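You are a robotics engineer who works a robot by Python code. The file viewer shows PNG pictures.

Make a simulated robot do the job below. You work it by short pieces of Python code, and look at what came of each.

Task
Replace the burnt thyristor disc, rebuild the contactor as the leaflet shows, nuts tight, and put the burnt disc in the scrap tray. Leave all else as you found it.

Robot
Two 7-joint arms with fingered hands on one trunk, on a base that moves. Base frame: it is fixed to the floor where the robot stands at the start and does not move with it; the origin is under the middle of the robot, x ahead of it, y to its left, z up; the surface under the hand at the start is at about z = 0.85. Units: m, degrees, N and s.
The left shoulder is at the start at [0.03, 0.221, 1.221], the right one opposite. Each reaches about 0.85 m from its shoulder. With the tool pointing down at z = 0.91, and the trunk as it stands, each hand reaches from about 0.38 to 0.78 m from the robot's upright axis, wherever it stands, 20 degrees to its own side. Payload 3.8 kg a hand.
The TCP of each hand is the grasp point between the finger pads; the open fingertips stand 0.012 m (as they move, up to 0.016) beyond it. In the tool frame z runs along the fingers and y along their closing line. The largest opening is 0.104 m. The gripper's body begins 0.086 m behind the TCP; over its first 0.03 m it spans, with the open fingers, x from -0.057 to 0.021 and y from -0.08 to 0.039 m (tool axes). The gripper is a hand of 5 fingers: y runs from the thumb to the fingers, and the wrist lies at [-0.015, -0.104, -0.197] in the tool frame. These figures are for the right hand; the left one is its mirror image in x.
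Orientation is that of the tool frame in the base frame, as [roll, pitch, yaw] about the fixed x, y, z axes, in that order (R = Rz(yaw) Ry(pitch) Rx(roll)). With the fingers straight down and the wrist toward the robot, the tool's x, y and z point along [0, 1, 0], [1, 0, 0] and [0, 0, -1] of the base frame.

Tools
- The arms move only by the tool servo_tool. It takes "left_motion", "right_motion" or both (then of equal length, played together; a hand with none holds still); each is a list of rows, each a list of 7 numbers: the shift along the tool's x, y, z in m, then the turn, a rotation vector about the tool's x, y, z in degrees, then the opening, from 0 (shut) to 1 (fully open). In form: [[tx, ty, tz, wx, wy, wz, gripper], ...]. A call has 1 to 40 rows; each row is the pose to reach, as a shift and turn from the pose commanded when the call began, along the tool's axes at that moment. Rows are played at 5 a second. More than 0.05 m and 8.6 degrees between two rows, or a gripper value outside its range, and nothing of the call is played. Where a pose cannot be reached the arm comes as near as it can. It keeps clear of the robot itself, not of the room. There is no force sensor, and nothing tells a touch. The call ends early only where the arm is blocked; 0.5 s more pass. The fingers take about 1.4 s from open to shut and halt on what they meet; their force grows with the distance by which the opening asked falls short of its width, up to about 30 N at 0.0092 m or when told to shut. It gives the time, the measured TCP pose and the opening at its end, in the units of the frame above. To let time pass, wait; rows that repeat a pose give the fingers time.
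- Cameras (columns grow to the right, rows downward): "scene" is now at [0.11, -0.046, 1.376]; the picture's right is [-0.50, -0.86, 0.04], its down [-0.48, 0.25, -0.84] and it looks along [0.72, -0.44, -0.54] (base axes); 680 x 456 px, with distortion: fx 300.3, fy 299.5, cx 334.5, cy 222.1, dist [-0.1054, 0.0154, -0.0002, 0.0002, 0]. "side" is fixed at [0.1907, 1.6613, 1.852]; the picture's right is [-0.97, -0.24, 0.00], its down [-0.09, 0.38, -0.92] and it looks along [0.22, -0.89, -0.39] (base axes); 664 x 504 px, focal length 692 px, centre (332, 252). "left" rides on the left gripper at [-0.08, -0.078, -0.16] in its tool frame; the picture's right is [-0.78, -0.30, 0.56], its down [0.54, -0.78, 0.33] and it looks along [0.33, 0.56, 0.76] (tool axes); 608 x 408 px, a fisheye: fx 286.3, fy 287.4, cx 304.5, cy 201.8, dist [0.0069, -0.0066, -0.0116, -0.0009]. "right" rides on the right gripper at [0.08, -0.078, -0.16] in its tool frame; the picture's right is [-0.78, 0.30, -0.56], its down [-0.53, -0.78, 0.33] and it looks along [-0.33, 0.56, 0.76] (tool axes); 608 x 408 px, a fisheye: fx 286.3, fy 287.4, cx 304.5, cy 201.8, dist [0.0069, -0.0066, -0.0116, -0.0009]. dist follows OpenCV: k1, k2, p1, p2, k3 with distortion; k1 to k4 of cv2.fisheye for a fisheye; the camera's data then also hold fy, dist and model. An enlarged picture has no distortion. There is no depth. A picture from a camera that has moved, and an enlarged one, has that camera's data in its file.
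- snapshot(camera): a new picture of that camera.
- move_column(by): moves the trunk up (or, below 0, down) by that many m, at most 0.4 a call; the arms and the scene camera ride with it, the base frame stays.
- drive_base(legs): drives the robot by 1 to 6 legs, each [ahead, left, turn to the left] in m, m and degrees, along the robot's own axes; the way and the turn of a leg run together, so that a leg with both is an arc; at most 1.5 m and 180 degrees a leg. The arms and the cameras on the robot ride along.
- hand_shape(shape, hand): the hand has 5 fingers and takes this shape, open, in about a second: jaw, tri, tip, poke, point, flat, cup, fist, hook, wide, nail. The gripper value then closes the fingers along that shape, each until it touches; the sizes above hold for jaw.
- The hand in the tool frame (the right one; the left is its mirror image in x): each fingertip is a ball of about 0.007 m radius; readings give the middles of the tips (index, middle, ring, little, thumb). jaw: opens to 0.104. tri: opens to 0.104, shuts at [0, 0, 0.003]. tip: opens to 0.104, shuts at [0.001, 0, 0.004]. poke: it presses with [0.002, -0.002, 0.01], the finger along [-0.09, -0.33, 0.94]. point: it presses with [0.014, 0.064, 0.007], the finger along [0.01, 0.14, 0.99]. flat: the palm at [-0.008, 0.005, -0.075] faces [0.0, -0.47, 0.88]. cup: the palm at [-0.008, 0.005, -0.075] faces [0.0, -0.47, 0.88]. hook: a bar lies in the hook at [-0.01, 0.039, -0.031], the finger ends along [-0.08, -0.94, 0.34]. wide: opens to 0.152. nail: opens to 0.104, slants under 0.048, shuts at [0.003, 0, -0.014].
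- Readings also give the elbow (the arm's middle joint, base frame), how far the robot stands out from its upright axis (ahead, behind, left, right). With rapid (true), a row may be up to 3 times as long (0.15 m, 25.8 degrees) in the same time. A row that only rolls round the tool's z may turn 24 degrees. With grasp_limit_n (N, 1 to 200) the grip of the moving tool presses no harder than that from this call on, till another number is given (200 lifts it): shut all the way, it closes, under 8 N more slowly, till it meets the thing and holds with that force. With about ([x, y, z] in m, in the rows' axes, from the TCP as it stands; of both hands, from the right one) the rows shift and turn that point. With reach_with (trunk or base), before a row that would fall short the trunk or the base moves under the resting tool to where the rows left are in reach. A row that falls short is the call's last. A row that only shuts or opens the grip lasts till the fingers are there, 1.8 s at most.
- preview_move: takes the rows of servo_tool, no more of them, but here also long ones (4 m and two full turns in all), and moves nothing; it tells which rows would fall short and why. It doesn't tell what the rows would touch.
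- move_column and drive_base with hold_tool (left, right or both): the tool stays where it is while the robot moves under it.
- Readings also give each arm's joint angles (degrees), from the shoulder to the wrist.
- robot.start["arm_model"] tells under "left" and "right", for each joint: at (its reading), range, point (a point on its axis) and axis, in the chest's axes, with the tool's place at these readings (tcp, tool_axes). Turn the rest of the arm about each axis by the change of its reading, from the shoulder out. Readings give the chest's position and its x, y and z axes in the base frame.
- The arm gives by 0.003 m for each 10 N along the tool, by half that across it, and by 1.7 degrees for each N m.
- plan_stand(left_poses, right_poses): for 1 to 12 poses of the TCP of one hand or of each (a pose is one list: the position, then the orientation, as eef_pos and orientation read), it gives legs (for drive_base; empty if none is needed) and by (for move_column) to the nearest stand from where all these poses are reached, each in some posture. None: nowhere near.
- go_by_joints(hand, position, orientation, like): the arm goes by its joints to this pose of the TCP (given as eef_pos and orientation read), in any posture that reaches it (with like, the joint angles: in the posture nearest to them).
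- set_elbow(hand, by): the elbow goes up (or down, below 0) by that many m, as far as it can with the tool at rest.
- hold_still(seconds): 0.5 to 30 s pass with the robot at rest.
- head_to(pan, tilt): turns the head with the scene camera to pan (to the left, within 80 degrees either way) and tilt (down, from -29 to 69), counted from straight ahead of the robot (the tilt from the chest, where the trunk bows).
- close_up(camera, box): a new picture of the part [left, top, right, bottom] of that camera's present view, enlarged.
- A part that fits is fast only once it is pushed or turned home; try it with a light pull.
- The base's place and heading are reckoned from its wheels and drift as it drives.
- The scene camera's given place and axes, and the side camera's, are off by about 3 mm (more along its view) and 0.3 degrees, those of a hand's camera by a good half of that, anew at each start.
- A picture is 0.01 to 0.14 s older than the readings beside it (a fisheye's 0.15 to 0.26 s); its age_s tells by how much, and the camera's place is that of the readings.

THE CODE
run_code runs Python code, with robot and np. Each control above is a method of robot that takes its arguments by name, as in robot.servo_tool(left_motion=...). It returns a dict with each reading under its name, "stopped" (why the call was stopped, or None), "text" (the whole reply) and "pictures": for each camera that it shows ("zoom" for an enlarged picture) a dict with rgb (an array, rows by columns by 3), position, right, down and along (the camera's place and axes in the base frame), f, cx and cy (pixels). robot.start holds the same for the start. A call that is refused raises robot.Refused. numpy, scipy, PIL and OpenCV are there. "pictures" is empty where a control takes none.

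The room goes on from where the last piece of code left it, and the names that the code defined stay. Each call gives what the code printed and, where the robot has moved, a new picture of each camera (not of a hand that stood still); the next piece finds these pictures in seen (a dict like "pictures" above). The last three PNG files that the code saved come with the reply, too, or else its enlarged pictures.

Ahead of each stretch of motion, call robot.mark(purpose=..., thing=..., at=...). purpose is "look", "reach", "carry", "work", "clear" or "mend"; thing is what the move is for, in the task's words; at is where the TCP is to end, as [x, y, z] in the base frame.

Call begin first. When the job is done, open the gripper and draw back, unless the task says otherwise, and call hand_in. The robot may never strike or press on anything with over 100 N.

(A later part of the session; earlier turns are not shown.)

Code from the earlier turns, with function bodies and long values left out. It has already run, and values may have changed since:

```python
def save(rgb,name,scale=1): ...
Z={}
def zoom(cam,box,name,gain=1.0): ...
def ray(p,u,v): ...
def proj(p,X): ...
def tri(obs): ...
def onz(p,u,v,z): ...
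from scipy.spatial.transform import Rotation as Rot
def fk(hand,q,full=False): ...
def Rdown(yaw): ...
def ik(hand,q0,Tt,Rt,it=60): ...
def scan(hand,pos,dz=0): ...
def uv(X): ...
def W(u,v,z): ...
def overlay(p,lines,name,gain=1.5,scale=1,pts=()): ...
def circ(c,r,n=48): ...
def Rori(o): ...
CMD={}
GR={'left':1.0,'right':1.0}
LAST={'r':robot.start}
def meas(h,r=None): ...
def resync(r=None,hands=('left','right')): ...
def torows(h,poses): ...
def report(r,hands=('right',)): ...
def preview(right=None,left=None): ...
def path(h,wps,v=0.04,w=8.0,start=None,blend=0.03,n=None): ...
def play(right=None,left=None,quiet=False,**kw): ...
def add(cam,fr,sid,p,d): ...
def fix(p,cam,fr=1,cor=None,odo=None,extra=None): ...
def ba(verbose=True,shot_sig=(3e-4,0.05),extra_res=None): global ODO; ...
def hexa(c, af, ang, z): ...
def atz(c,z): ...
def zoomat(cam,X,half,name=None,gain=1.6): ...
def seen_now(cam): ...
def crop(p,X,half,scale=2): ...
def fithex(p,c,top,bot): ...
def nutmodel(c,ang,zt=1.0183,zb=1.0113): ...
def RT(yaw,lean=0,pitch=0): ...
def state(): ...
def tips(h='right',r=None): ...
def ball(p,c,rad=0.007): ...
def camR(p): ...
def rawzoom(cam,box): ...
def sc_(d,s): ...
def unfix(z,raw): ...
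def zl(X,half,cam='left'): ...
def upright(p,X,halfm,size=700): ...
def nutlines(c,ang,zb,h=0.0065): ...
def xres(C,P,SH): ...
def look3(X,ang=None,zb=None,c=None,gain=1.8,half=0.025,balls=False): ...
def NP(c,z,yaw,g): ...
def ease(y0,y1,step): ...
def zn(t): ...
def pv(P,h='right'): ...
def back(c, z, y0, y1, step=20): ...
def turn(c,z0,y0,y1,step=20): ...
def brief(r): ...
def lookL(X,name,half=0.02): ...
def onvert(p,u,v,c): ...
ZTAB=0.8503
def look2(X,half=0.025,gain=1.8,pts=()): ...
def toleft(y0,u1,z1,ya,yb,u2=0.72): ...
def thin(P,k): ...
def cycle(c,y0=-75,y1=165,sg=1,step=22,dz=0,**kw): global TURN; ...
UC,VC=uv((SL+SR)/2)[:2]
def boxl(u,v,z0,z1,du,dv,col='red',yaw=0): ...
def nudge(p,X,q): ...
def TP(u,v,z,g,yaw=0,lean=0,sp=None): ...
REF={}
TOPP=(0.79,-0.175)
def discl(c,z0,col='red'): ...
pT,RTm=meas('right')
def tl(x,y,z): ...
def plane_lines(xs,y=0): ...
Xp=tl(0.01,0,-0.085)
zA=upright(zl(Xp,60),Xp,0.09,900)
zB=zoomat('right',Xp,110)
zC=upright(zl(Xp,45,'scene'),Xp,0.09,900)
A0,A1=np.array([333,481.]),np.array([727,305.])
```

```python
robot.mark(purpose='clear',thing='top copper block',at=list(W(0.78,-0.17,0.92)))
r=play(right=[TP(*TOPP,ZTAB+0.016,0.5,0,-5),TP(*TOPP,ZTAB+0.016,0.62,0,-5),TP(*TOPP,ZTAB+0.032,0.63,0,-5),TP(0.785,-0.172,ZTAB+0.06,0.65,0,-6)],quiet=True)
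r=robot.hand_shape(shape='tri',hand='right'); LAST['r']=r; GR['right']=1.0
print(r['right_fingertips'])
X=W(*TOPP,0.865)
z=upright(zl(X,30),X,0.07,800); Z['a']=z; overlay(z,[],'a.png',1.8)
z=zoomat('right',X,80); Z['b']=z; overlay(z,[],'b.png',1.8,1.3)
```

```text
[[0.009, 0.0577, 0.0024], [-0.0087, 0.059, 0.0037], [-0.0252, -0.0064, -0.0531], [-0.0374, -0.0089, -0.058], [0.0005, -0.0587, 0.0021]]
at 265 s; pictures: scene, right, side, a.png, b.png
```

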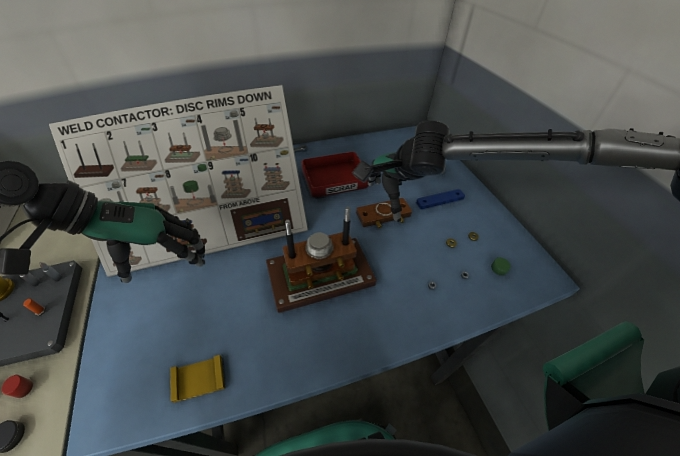

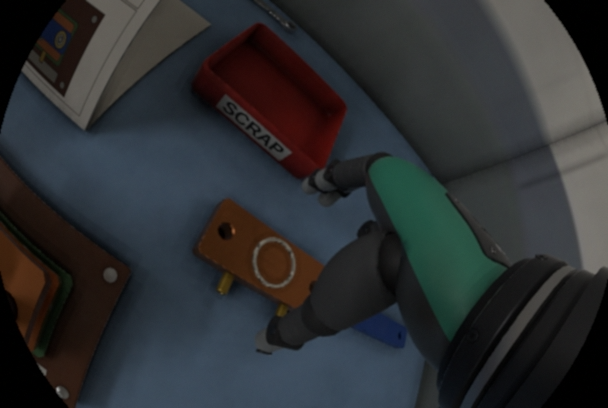

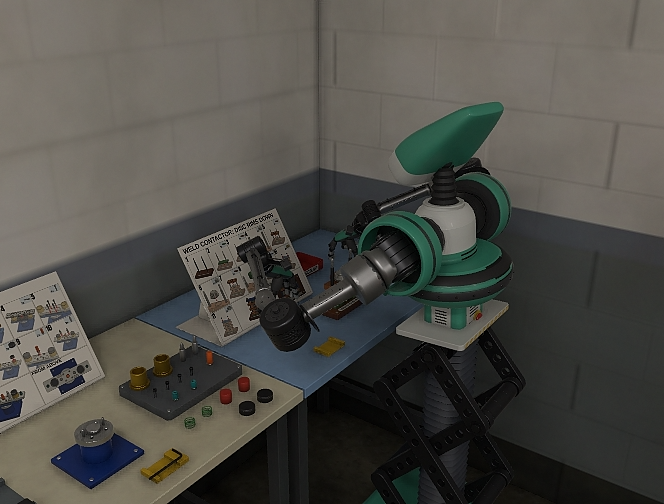

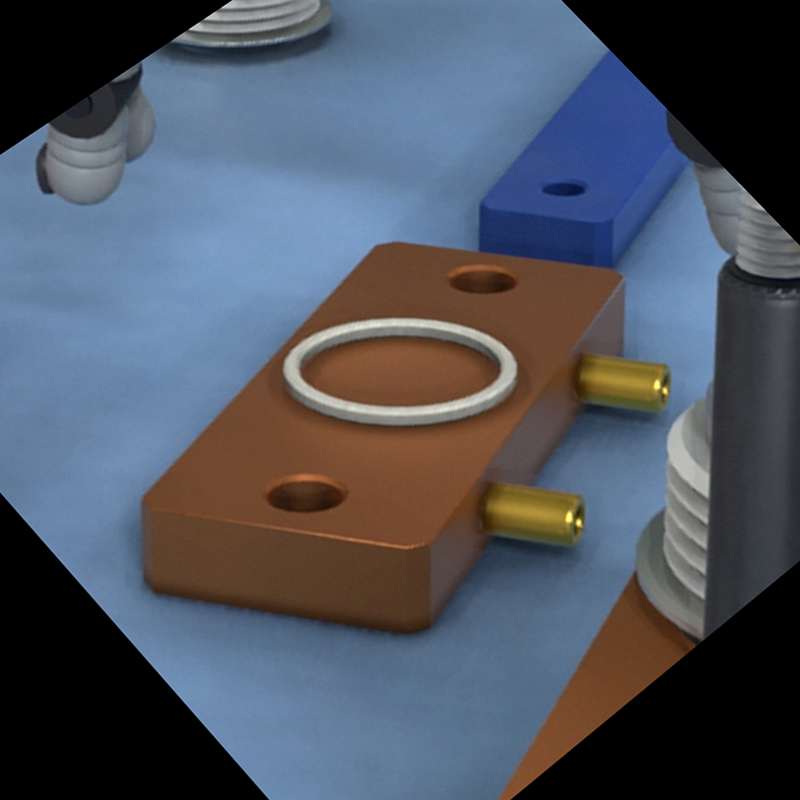

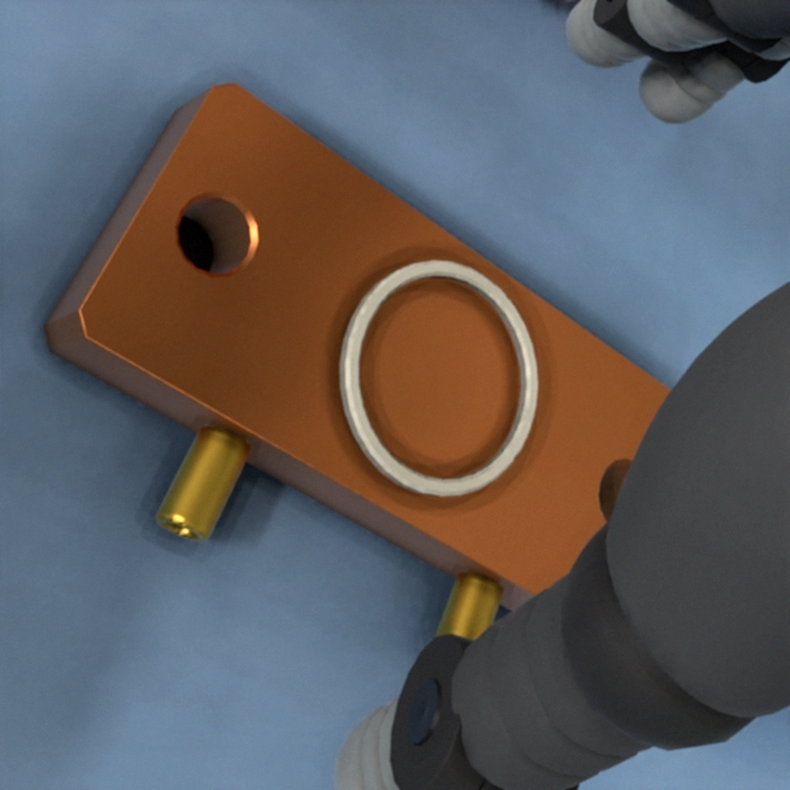

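```python
print('hole',uv(tri([(Z['a'],306,493),(Z['b'],218/1.3,234/1.3)])[0]),'ring',uv(tri([(Z['a'],400,368),(Z['b'],439/1.3,377/1.3)])[0]))
for z_ in (0.8665,0.8695): print(z_,uv(onz(Z['a'],306,493,z_)),uv(onz(Z['a'],482,279,z_)),uv(onz(Z['b'],218/1.3,234/1.3,z_)))
LEAN=-10; UD=UC-0.0012; VD=VC+0.0015; ZD2=0.9555
robot.mark(purpose='reach',thing='good thyristor disc',at=list(W(UD,VD,ZD2)))
P=path('right',[TP(0.76,-0.15,0.99,0.8,0,-8),TP(0.72,-0.085,1.055,0.65,0,LEAN),TP(UD+0.003,VD-0.008,1.058,0.58,0,LEAN),TP(UD,VD,1.02,0.57,0,LEAN),TP(UD,VD,0.985,0.56,0,LEAN,sp=0.02)],v=0.04); P+=[P[-1]]*2
t=pv(P); print(len(P),t); assert t.startswith('every')
r=play(right=P); print(r['right_fingertips'])
look3(W(UC,VC,1.02),half=0.085)
```

```text
hole [ 0.7909 -0.131   0.867 ] ring [ 0.7898 -0.177   0.87  ]
0.8665 [ 0.792  -0.1323  0.8665] [ 0.7917 -0.2287  0.8665] [ 0.7905 -0.1312  0.8665]
0.8695 [ 0.7898 -0.1266  0.8695] [ 0.7896 -0.2218  0.8695] [ 0.7893 -0.1303  0.8695]
13 every row is in reach
t 268.0 stopped None out [0.501, 0.367, 0.515, 0.461]
right uvz [0.6746 0.0138 0.9825] err mm [-0.0852  2.7384 -2.5   ] rot err [ 0.   -0.1   0.01] w 0.0598 q [108.8, 42.9, -113.0, 130.9, 52.1, -82.2, 90.6] elbow [ 0.5157 -0.2785  1.2713]
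[[0.0083, 0.036, 0.0036], [-0.0094, 0.0363, 0.004], [-0.0252, -0.0077, -0.055], [-0.0367, -0.0072, -0.0621], [-0.0003, -0.0371, 0.0031]]
at 268 s; pictures: scene, right, side, a.png, b.png, c.png
```

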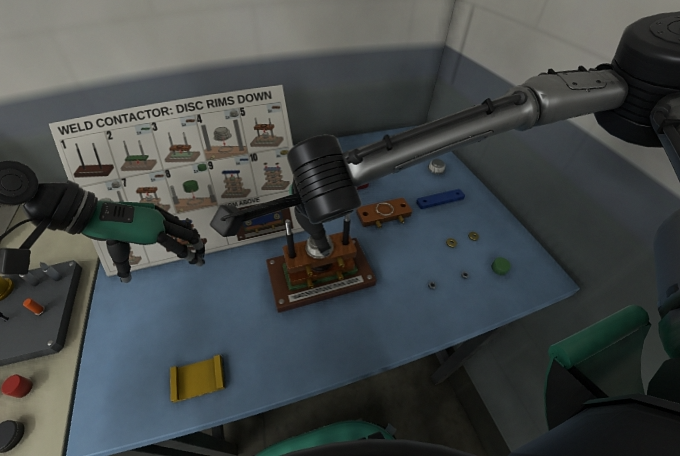

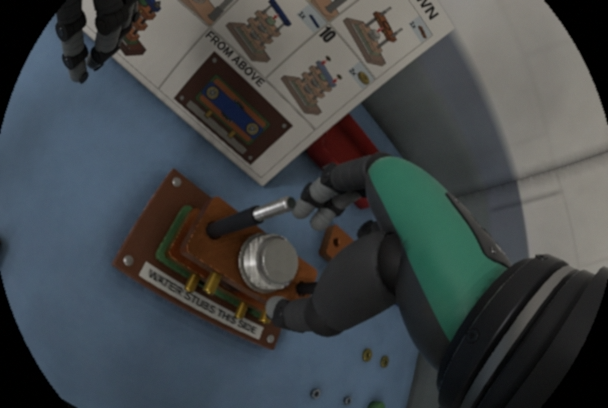

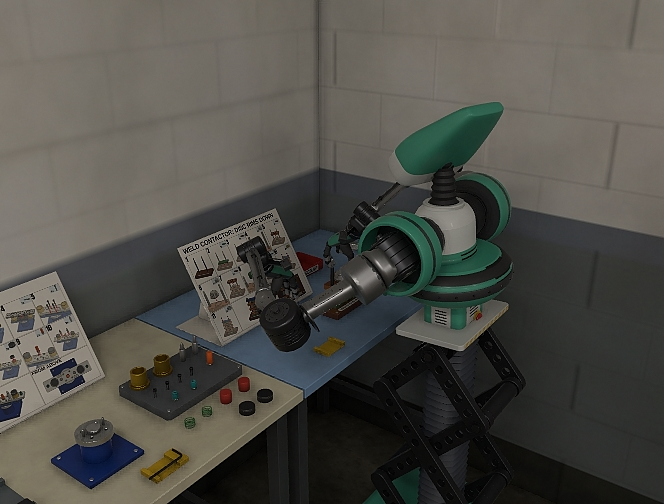

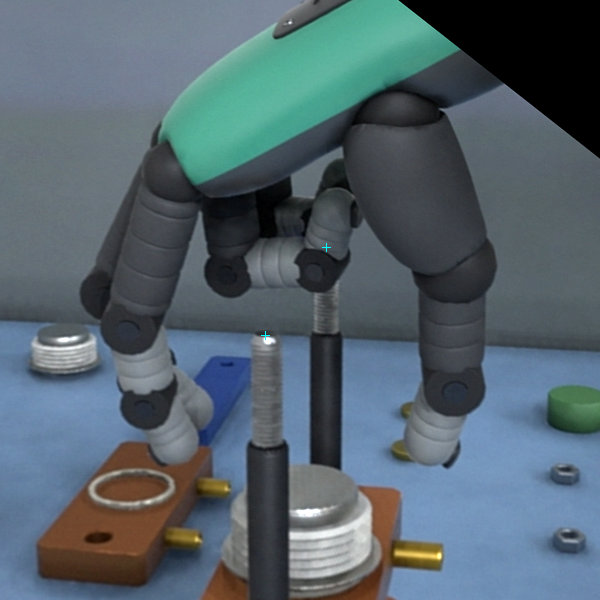

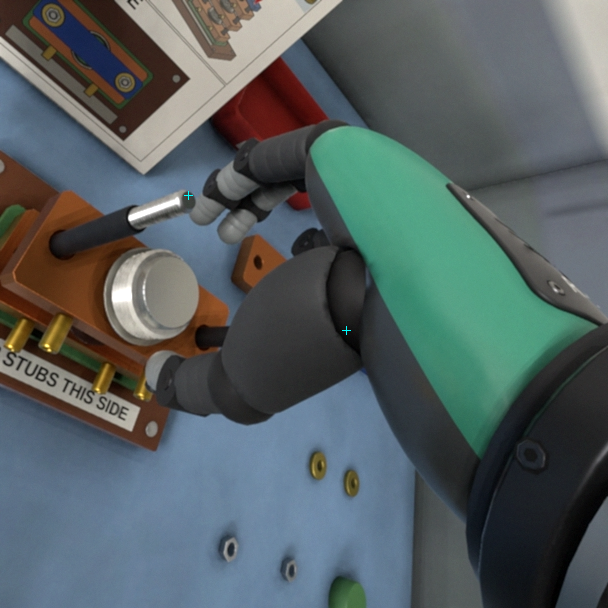

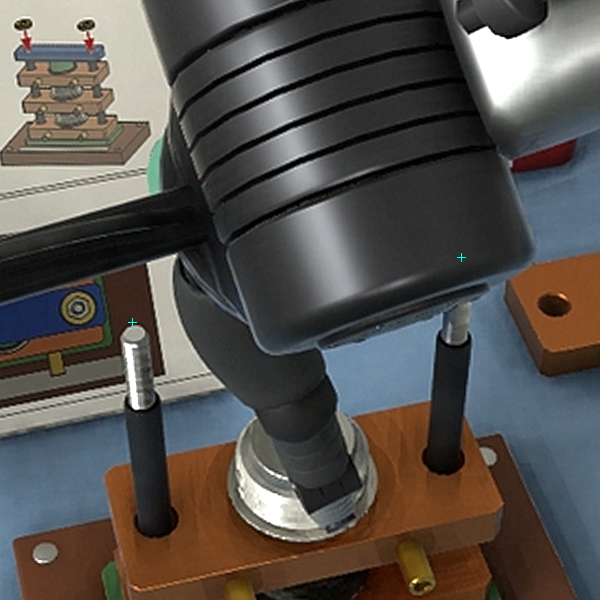

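```python
VD=VC+0.0003; ZD2=0.957
r=play(right=[TP(UD,VD,z,0.56,0,LEAN) for z in (0.981,0.975,0.971,0.971)])
assert meas('right')[0][2]-0.971<0.002
r=play(right=[TP(UD,VD,z,0.56,0,LEAN) for z in (0.967,0.961,ZD2,ZD2,ZD2)]); print(r['right_fingertips'])
look3(W(UC,VC,0.985),half=0.075)
```

```text
t 269.0 stopped None out [0.501, 0.367, 0.515, 0.461]
right uvz [0.6772 0.0098 0.9699] err mm [ 2.4546  0.0206 -1.1   ] rot err [ 0.12 -0.1   0.11] w 0.0598 q [107.1, 42.7, -114.1, 130.5, 49.7, -81.6, 91.4] elbow [ 0.5191 -0.2802  1.2667]
t 270.1 stopped None out [0.501, 0.367, 0.515, 0.46]
right uvz [0.6763 0.0095 0.9555] err mm [ 1.5347 -0.3716 -1.5   ] rot err [ 0.   -0.1   0.01] w 0.0598 q [105.4, 42.2, -115.0, 129.9, 47.5, -81.1, 92.4] elbow [ 0.5207 -0.2766  1.2601]
[[0.0083, 0.036, 0.0036], [-0.0094, 0.0363, 0.004], [-0.0252, -0.0077, -0.055], [-0.0367, -0.0072, -0.0621], [-0.0003, -0.0371, 0.0031]]
at 270 s; pictures: scene, right, side, a.png, b.png, c.png
```

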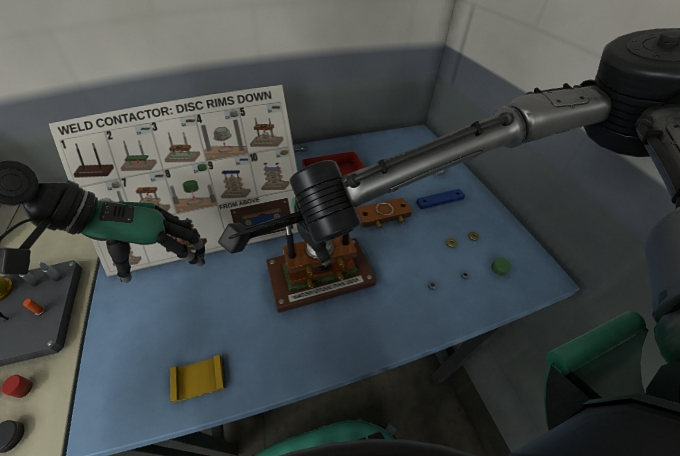

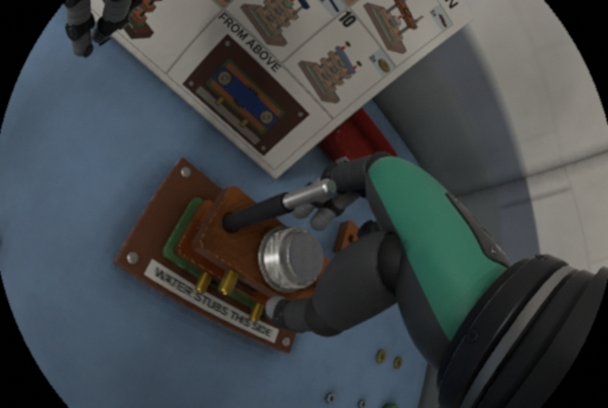

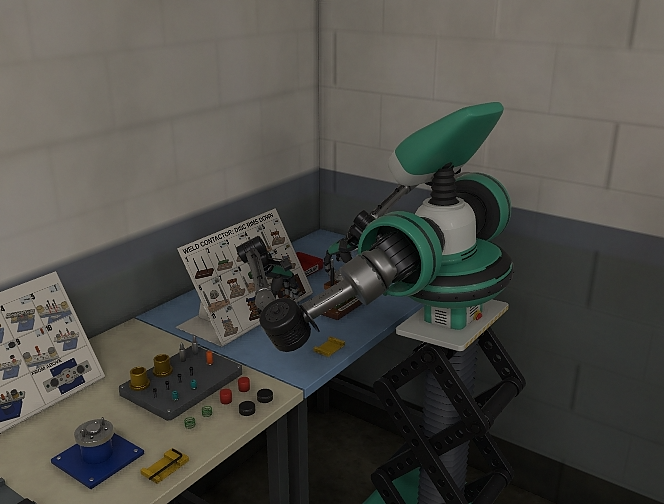

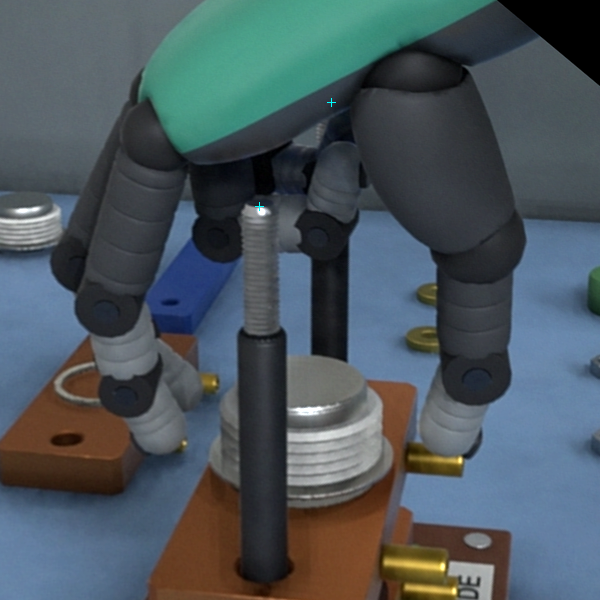

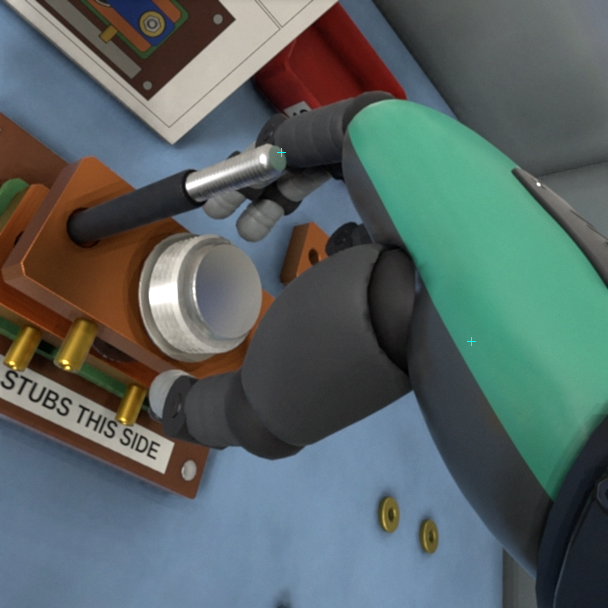

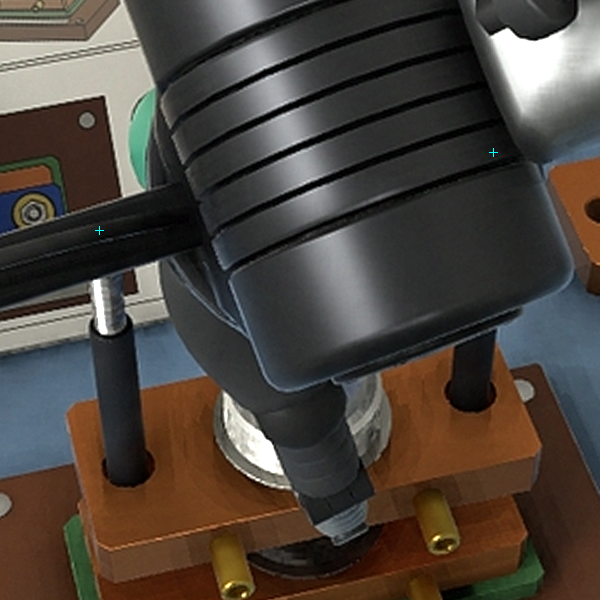

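```python
GD=0.26; GOODP=(0.865,-0.262)
robot.mark(purpose='carry',thing='good thyristor disc',at=list(W(*GOODP,0.869)))
r=play(right=[TP(UD,VD,ZD2,0.46,0,LEAN),TP(UD,VD,ZD2,GD,0,LEAN),TP(UD,VD,ZD2,GD,0,LEAN)],grasp_limit_n=22); print(r['right_fingertips'])
REF['disc_seat']=rawzoom('right',[240,195,360,315]); save(np.clip(REF['disc_seat']['rgb']*1.8,0,255),'d.png')
assert 0.030<r['right_gripper_width']<0.043
P=path('right',[TP(UD,VD,ZD2+0.012,GD,0,LEAN,sp=0.007),TP(UD,VD,1.0,GD,0,LEAN,sp=0.016),TP(UD+0.005,VD,1.05,GD,0,LEAN,sp=0.025),TP(0.715,-0.04,1.06,GD,0,LEAN),TP(0.78,-0.15,1.02,GD,0,LEAN),TP(0.85,-0.25,0.94,GD,0,LEAN),TP(*GOODP,0.90,GD,0,LEAN),TP(*GOODP,ZTAB+0.028,GD,0,LEAN,sp=0.015),TP(*GOODP,ZTAB+0.0185,GD,0,LEAN,sp=0.005)],v=0.035); P+=[P[-1]]
t=pv(P); print(len(P),t); assert t.startswith('every')
r=play(right=P); print(r['right_fingertips'])
X=W(*GOODP,0.865)
z=upright(zl(X,22),X,0.06,600); Z['a']=z; overlay(z,[],'a.png',1.8)
z=rawzoom('right',[240,195,360,315]); save(np.clip(z['rgb']*1.8,0,255),'b.png')
```

```text
t 271.8 stopped None out [0.501, 0.367, 0.515, 0.46]
right uvz [0.6764 0.0093 0.9557] err mm [ 1.7052 -0.5163 -1.3   ] rot err [ 0.02 -0.1   0.11] w 0.0341 q [105.4, 42.2, -115.0, 130.0, 47.5, -81.1, 92.4] elbow [ 0.5207 -0.2766  1.2601]
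[[0.0098, 0.024, 0.0027], [-0.0085, 0.0251, 0.0042], [-0.025, -0.0074, -0.0624], [-0.0366, -0.0074, -0.0681], [0.0001, -0.0255, 0.003]]
23 every row is in reach
t 276.6 stopped None out [0.668, 0.367, 0.515, 0.515]
right uvz [ 0.8677 -0.262   0.8696] err mm [ 2.6571 -0.0342  0.8   ] rot err [-0.08 -0.1   0.11] w 0.0331 q [93.9, 54.7, -117.8, 78.2, 59.2, -35.9, 43.7] elbow [ 0.481  -0.3247  1.2111]
[[0.0085, 0.0232, 0.0035], [-0.0085, 0.0251, 0.0042], [-0.0249, -0.0041, -0.0656], [-0.0375, -0.0059, -0.0697], [0.0001, -0.0255, 0.003]]
at 277 s; pictures: scene, right, side, d.png, a.png, b.png
```

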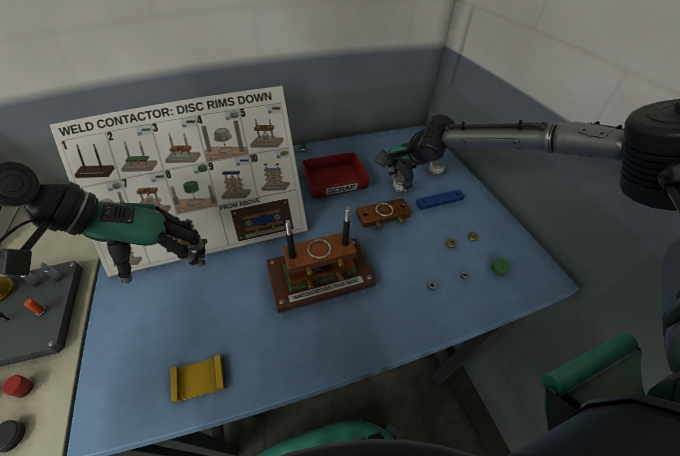

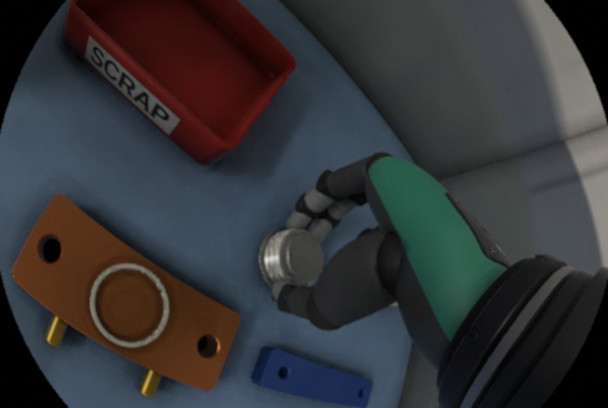

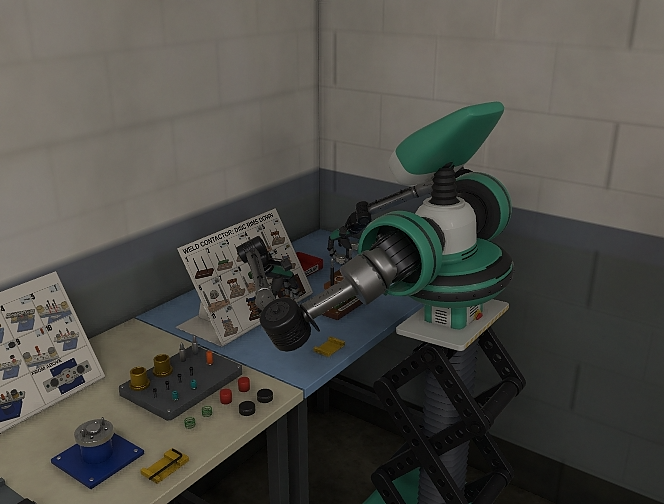

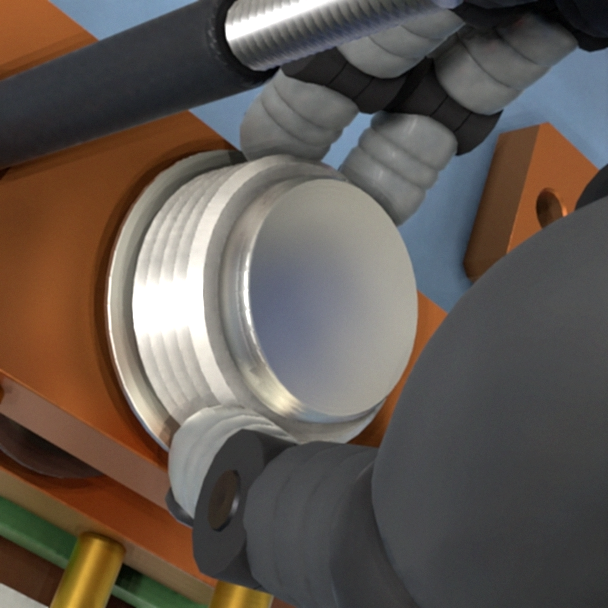

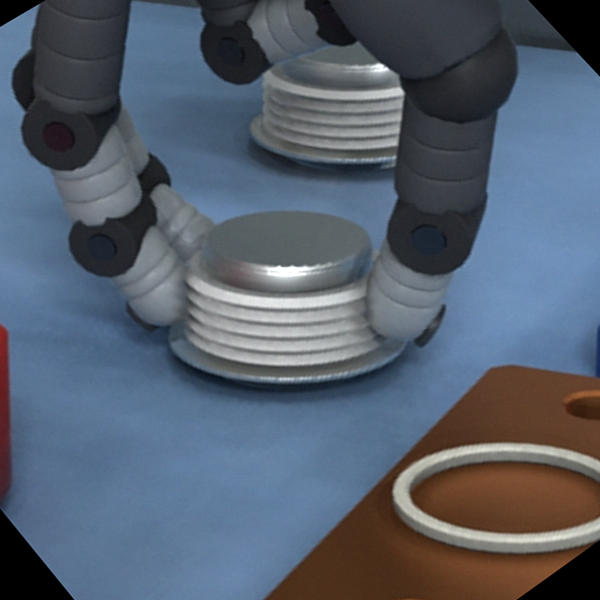

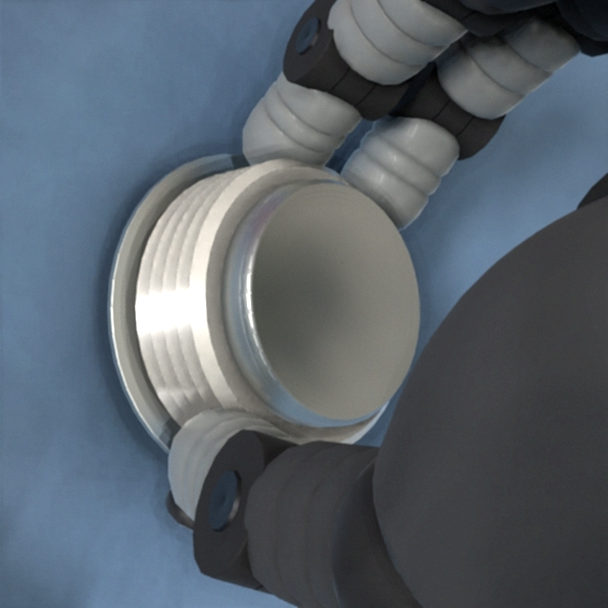

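```python
UK=UC-0.002; VK=VC+0.001; ZK2=0.932
robot.mark(purpose='reach',thing='middle copper block',at=list(W(UK,VK,ZK2)))
P=[TP(*GOODP,ZTAB+0.0185,0.56,0,LEAN)]
P+=path('right',[TP(*GOODP,ZTAB+0.055,0.58,0,LEAN,sp=0.02),TP(0.79,-0.17,0.98,0.6,0,LEAN),TP(0.72,-0.085,1.055,0.62,0,LEAN),TP(UK+0.003,VK-0.008,1.058,0.62,0,LEAN),TP(UK,VK,1.02,0.62,0,LEAN),TP(UK,VK,0.956,0.62,0,LEAN,sp=0.022)],v=0.04,start=P[-1])
t=pv(P); print(len(P),t); assert t.startswith('every')
r=play(right=P)
def descend(u,v,zs,g,lean,tol=0.0022):
    for z in zs:
        zc=CMD['right'][0][2]
        r=play(right=[TP(u,v,(zc+z)/2,g,0,lean),TP(u,v,z,g,0,lean)],quiet=True)
        p,R=meas('right'); e=uv(p)-uv(CMD['right'][0]); print(round(z,4),(e*1000).round(1),np.degrees(Rot.from_matrix(CMD['right'][1].T@R).as_rotvec()).round(1))
        if e[2]>tol or abs(e[1])>0.003: return False
    return True
ok=descend(UK,VK,(0.944,ZK2),0.62,LEAN); print(ok)
look3(W(UC,VC,0.975),half=0.075)
```

```text
17 every row is in reach
t 281.5 stopped None out [0.501, 0.367, 0.516, 0.461]
right uvz [0.6753 0.0098 0.9553] err mm [ 1.4163 -0.7021 -0.7   ] rot err [ 0.02 -0.1   0.11] w 0.0645 q [106.4, 42.3, -115.3, 130.1, 48.1, -80.9, 92.4] elbow [ 0.5224 -0.2771  1.2591]
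0.944 [ 1.  -1.4 -1. ] [ 0.1 -0.1  0.1]
0.932 [ 0.9  0.2 -1.3] [ 0.1 -0.1  0.1]
True
at 283 s; pictures: scene, right, side, a.png, b.png, c.png
```

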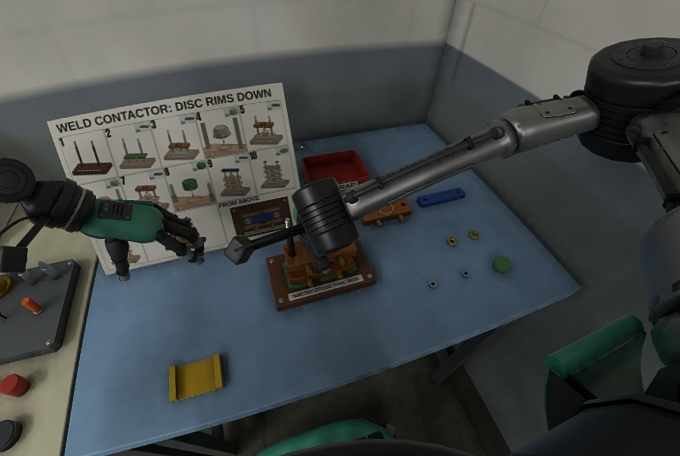

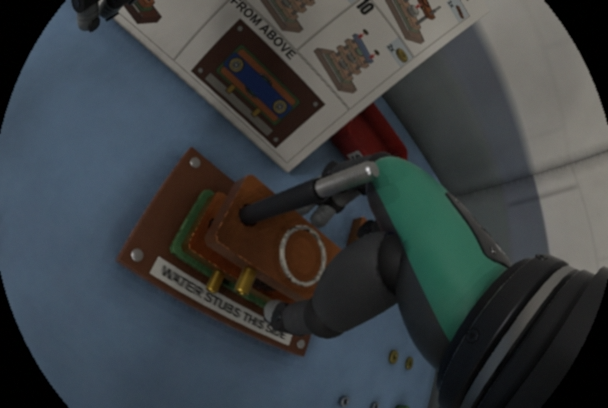

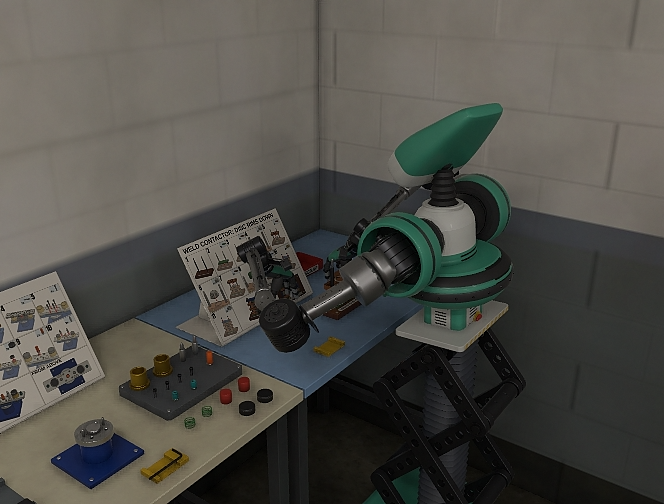

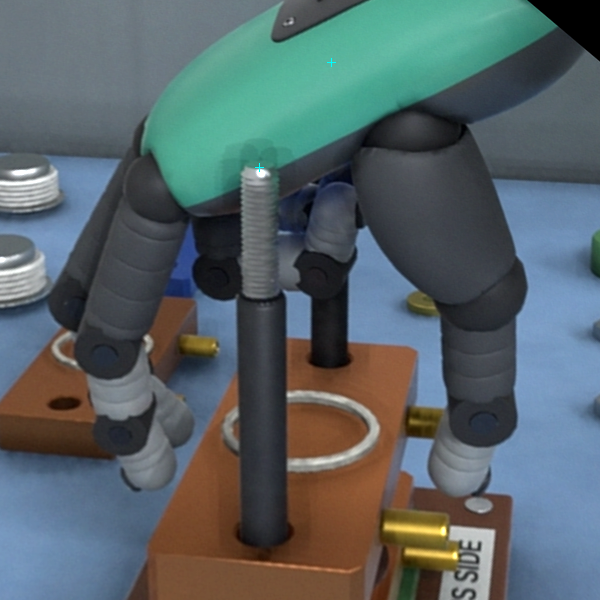

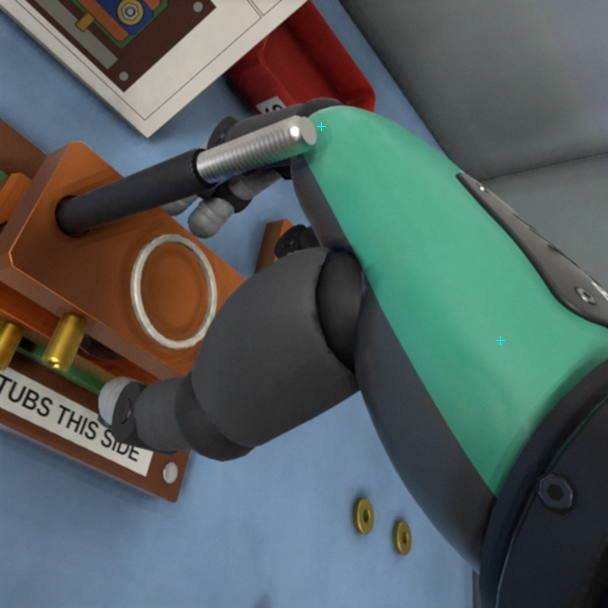

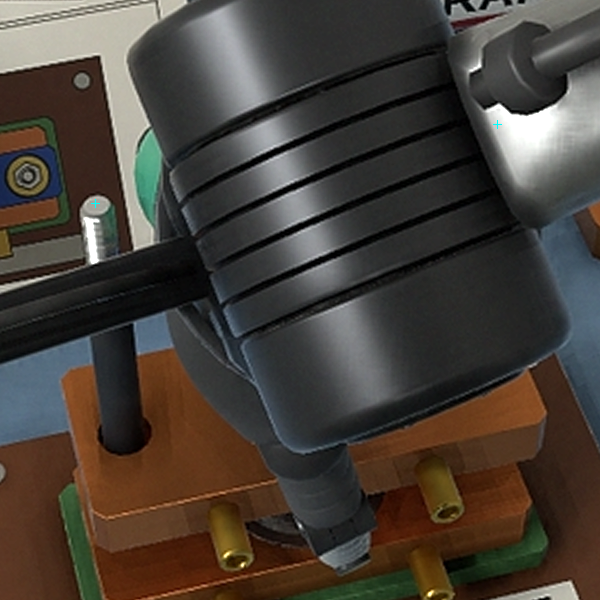

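```python
GK=0.33; MIDP=(0.69,-0.175)
robot.mark(purpose='carry',thing='middle copper block',at=list(W(*MIDP,0.863)))
r=play(right=[TP(UK,VK,ZK2,0.52,0,LEAN),TP(UK,VK,ZK2,GK,0,LEAN),TP(UK,VK,ZK2,GK,0,LEAN)],grasp_limit_n=200); print(r['right_fingertips'])
REF['mid_seat']=rawzoom('right',[200,170,360,330]); save(np.clip(REF['mid_seat']['rgb']*1.8,0,255),'d.png')
z=lookL(W(UC,VC,0.95),'c',0.06)
r=play(right=[TP(UK,VK,ZK2+d,GK,0,LEAN) for d in (0.002,0.006,0.011,0.016,0.02,0.02,0.02)]); print(r['right_fingertips'])
z=lookL(W(UC,VC,0.95),'a',0.06)
z=rawzoom('right',[200,170,360,330]); save(np.clip(z['rgb']*1.8,0,255),'b.png')
```

```text
t 284.8 stopped None out [0.501, 0.367, 0.516, 0.459]
right uvz [0.6754 0.0108 0.9307] err mm [ 1.4313  0.2826 -1.3   ] rot err [ 0.1  -0.1   0.01] w 0.0403 q [103.3, 41.5, -117.0, 129.0, 44.1, -80.0, 94.1] elbow [ 0.5256 -0.2735  1.247 ]
[[0.0085, 0.03, 0.0035], [-0.0094, 0.0302, 0.0038], [-0.0253, -0.0066, -0.062], [-0.0358, -0.0069, -0.0677], [0.0009, -0.0282, 0.0032]]
t 286.4 stopped None out [0.502, 0.367, 0.516, 0.462]
right uvz [0.6766 0.0089 0.9509] err mm [ 2.7012 -1.6763 -1.1   ] rot err [ 0.12 -0.1   0.11] w 0.0407 q [105.1, 42.6, -114.8, 130.2, 47.1, -81.3, 92.3] elbow [ 0.5212 -0.2776  1.2551]
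[[0.0085, 0.03, 0.0035], [-0.0072, 0.0301, 0.0043], [-0.025, -0.0041, -0.0653], [-0.0374, -0.0052, -0.07], [0.0005, -0.0291, 0.0029]]
at 286 s; pictures: scene, right, side, c.png, a.png, b.png
```

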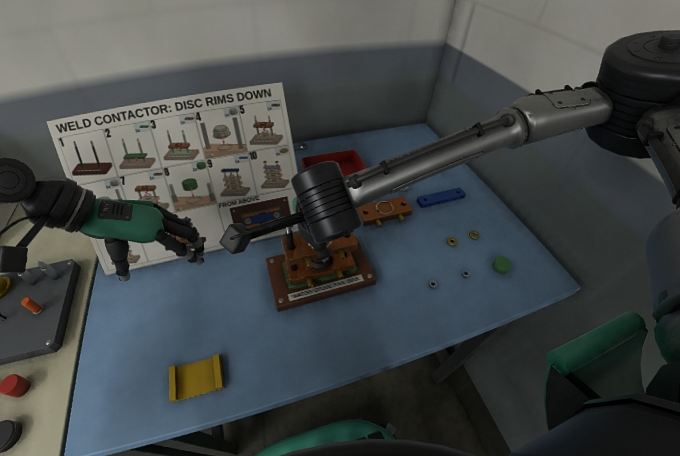

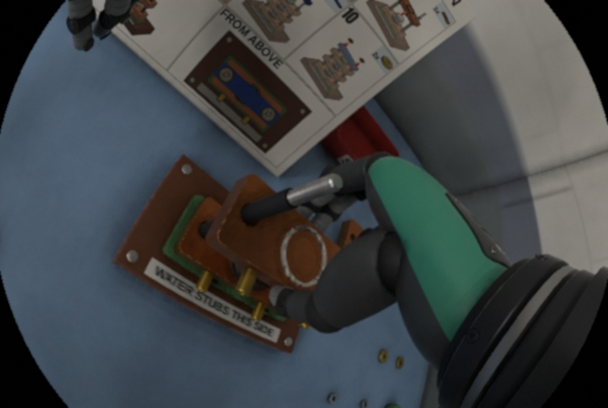

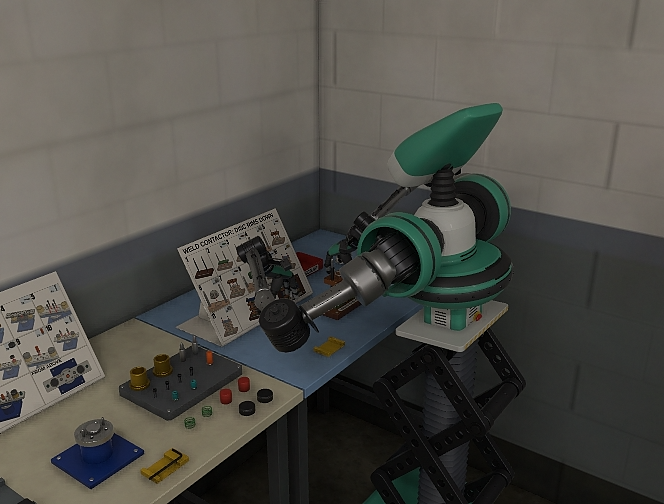

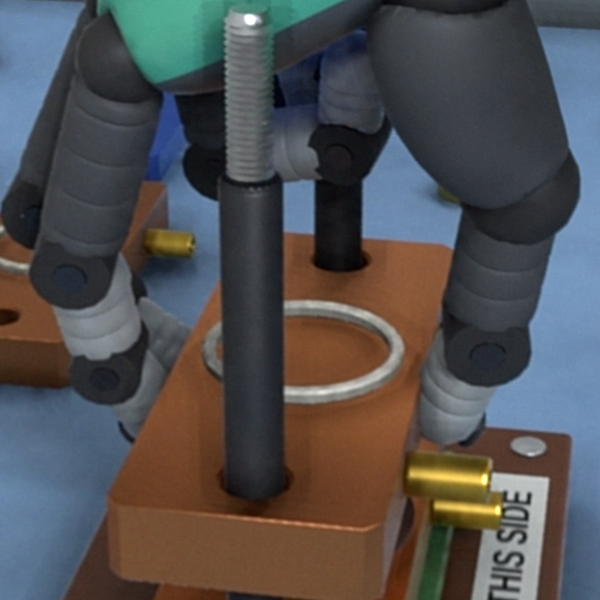

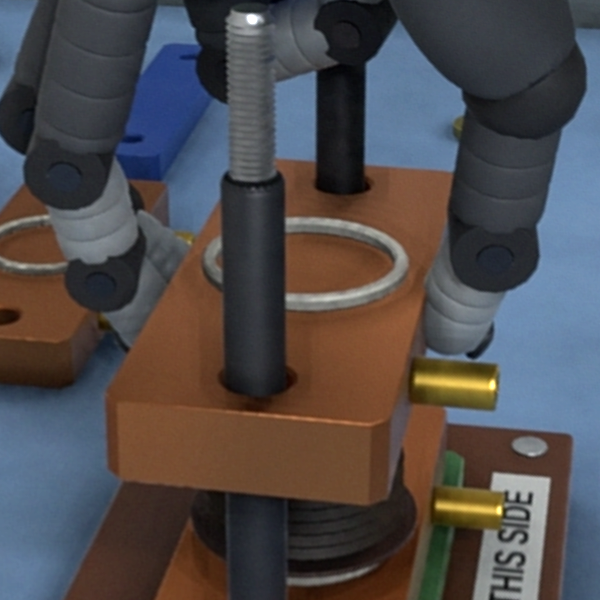

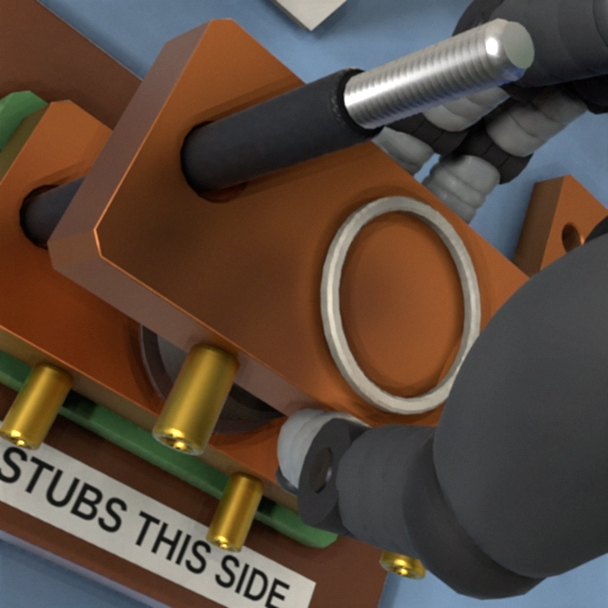

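```python
r=play(right=[TP(UK,VK,ZK2+d,GK,0,LEAN) for d in (0.024,0.032,0.042,0.052,0.062,0.072,0.082,0.091,0.099,0.107,0.114,0.119,0.119,0.119)]); print(r['right_fingertips'])
look3(W(UC,VC,1.035),half=0.08)
z=rawzoom('right',[200,170,360,330]); REF['mid_free']=z; save(np.clip(z['rgb']*1.8,0,255),'b.png')
```

```text
t 289.3 stopped None out [0.502, 0.367, 0.516, 0.468]
right uvz [0.6747 0.0096 1.0504] err mm [ 0.7332 -0.8846 -0.6   ] rot err [ 0.1  -0.1   0.01] w 0.0407 q [115.6, 45.5, -105.3, 131.9, 63.6, -86.3, 84.4] elbow [ 0.5052 -0.2867  1.2983]
[[0.0085, 0.03, 0.0035], [-0.0072, 0.0301, 0.0043], [-0.025, -0.0041, -0.0653], [-0.0374, -0.0052, -0.07], [0.0005, -0.0291, 0.0029]]
at 289 s; pictures: scene, right, side, a.png, c.png, b.png
```

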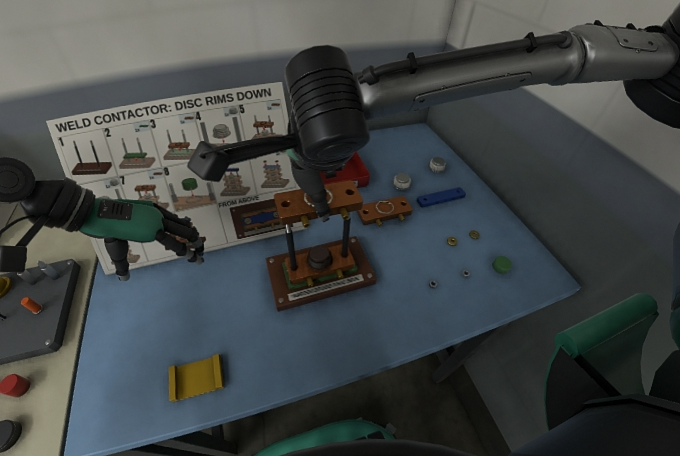

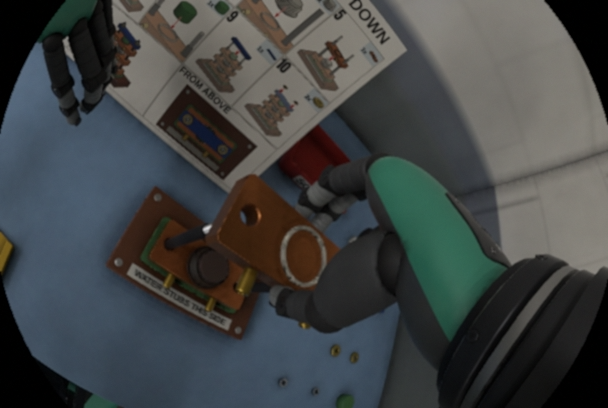

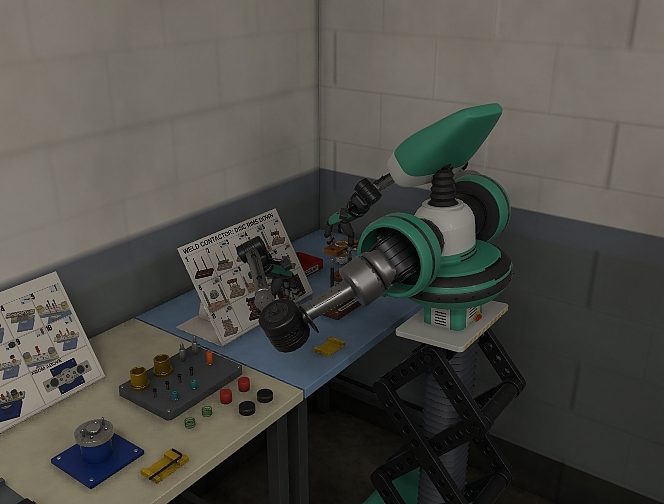

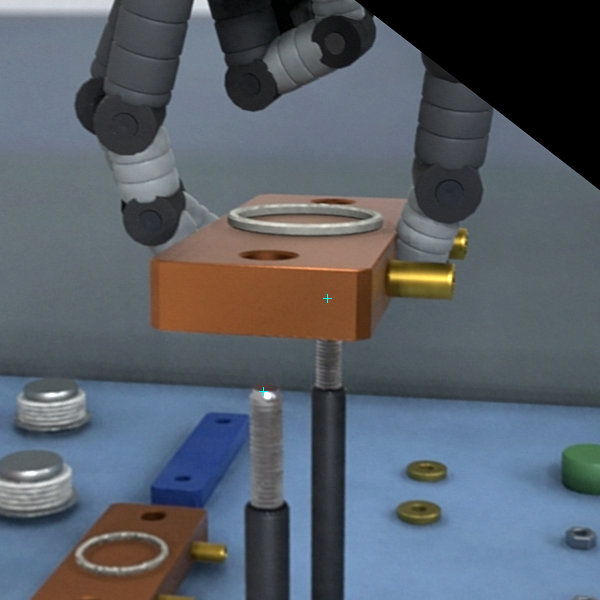

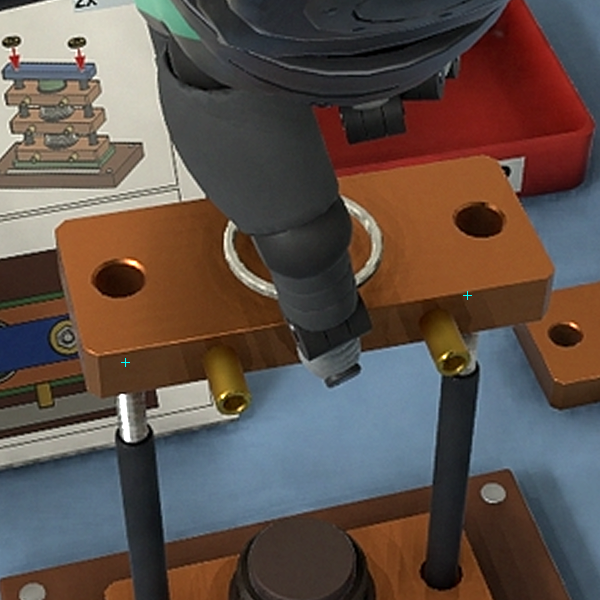

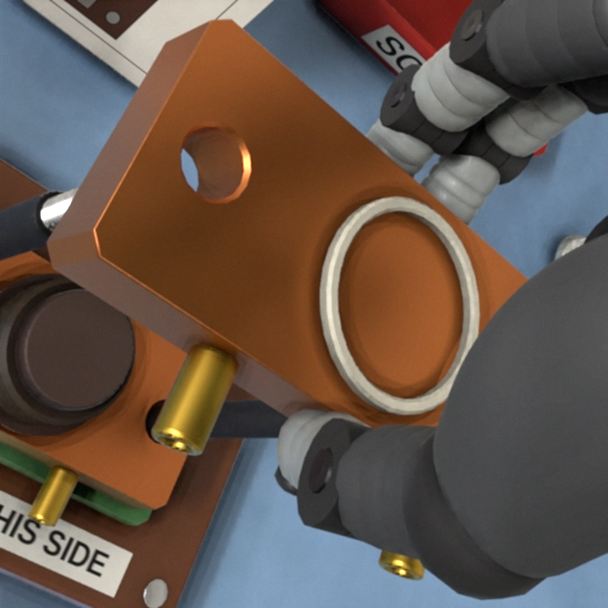

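```python
MIDP=(0.685,-0.18)
P=path('right',[TP(0.685,-0.03,1.062,GK,0,LEAN),TP(0.695,-0.14,1.05,GK,0,LEAN),TP(0.69,-0.178,0.97,GK,0,LEAN),TP(*MIDP,0.895,GK,0,LEAN),TP(*MIDP,ZTAB+0.021,GK,0,LEAN,sp=0.016),TP(*MIDP,ZTAB+0.0098,GK,0,LEAN,sp=0.005)],v=0.032); P+=[P[-1]]
t=pv(P); print(len(P),t); assert t.startswith('every')
r=play(right=P); print(r['right_fingertips'])
X=W(*MIDP,0.86)
z=upright(zl(X,35,'scene'),X,0.08,700); Z['a']=z; overlay(z,[],'a.png',1.8)
z=rawzoom('right',[200,170,360,330]); save(np.clip(z['rgb']*1.8,0,255),'b.png')
X=W(UC,VC,0.905)
z=upright(zl(X,50),X,0.06,700); Z['c']=z; overlay(z,discl(W(UC,VC,0),0.8945),'c.png',2.0)
```

```text
16 every row is in reach
t 292.8 stopped None out [0.501, 0.367, 0.516, 0.571]
right uvz [ 0.6869 -0.1807  0.8636] err mm [ 1.8858 -0.7103  3.5   ] rot err [-0.65 -0.    0.31] w 0.0411 q [94.1, 76.6, -121.5, 125.5, 26.8, -55.9, 72.4] elbow [ 0.3832 -0.3782  1.2051]
[[0.0089, 0.0287, 0.0047], [-0.0072, 0.0301, 0.0043], [-0.025, -0.0041, -0.0653], [-0.0374, -0.0052, -0.07], [0.0001, -0.0299, 0.0035]]
at 293 s; pictures: scene, right, side, a.png, b.png, c.png
```

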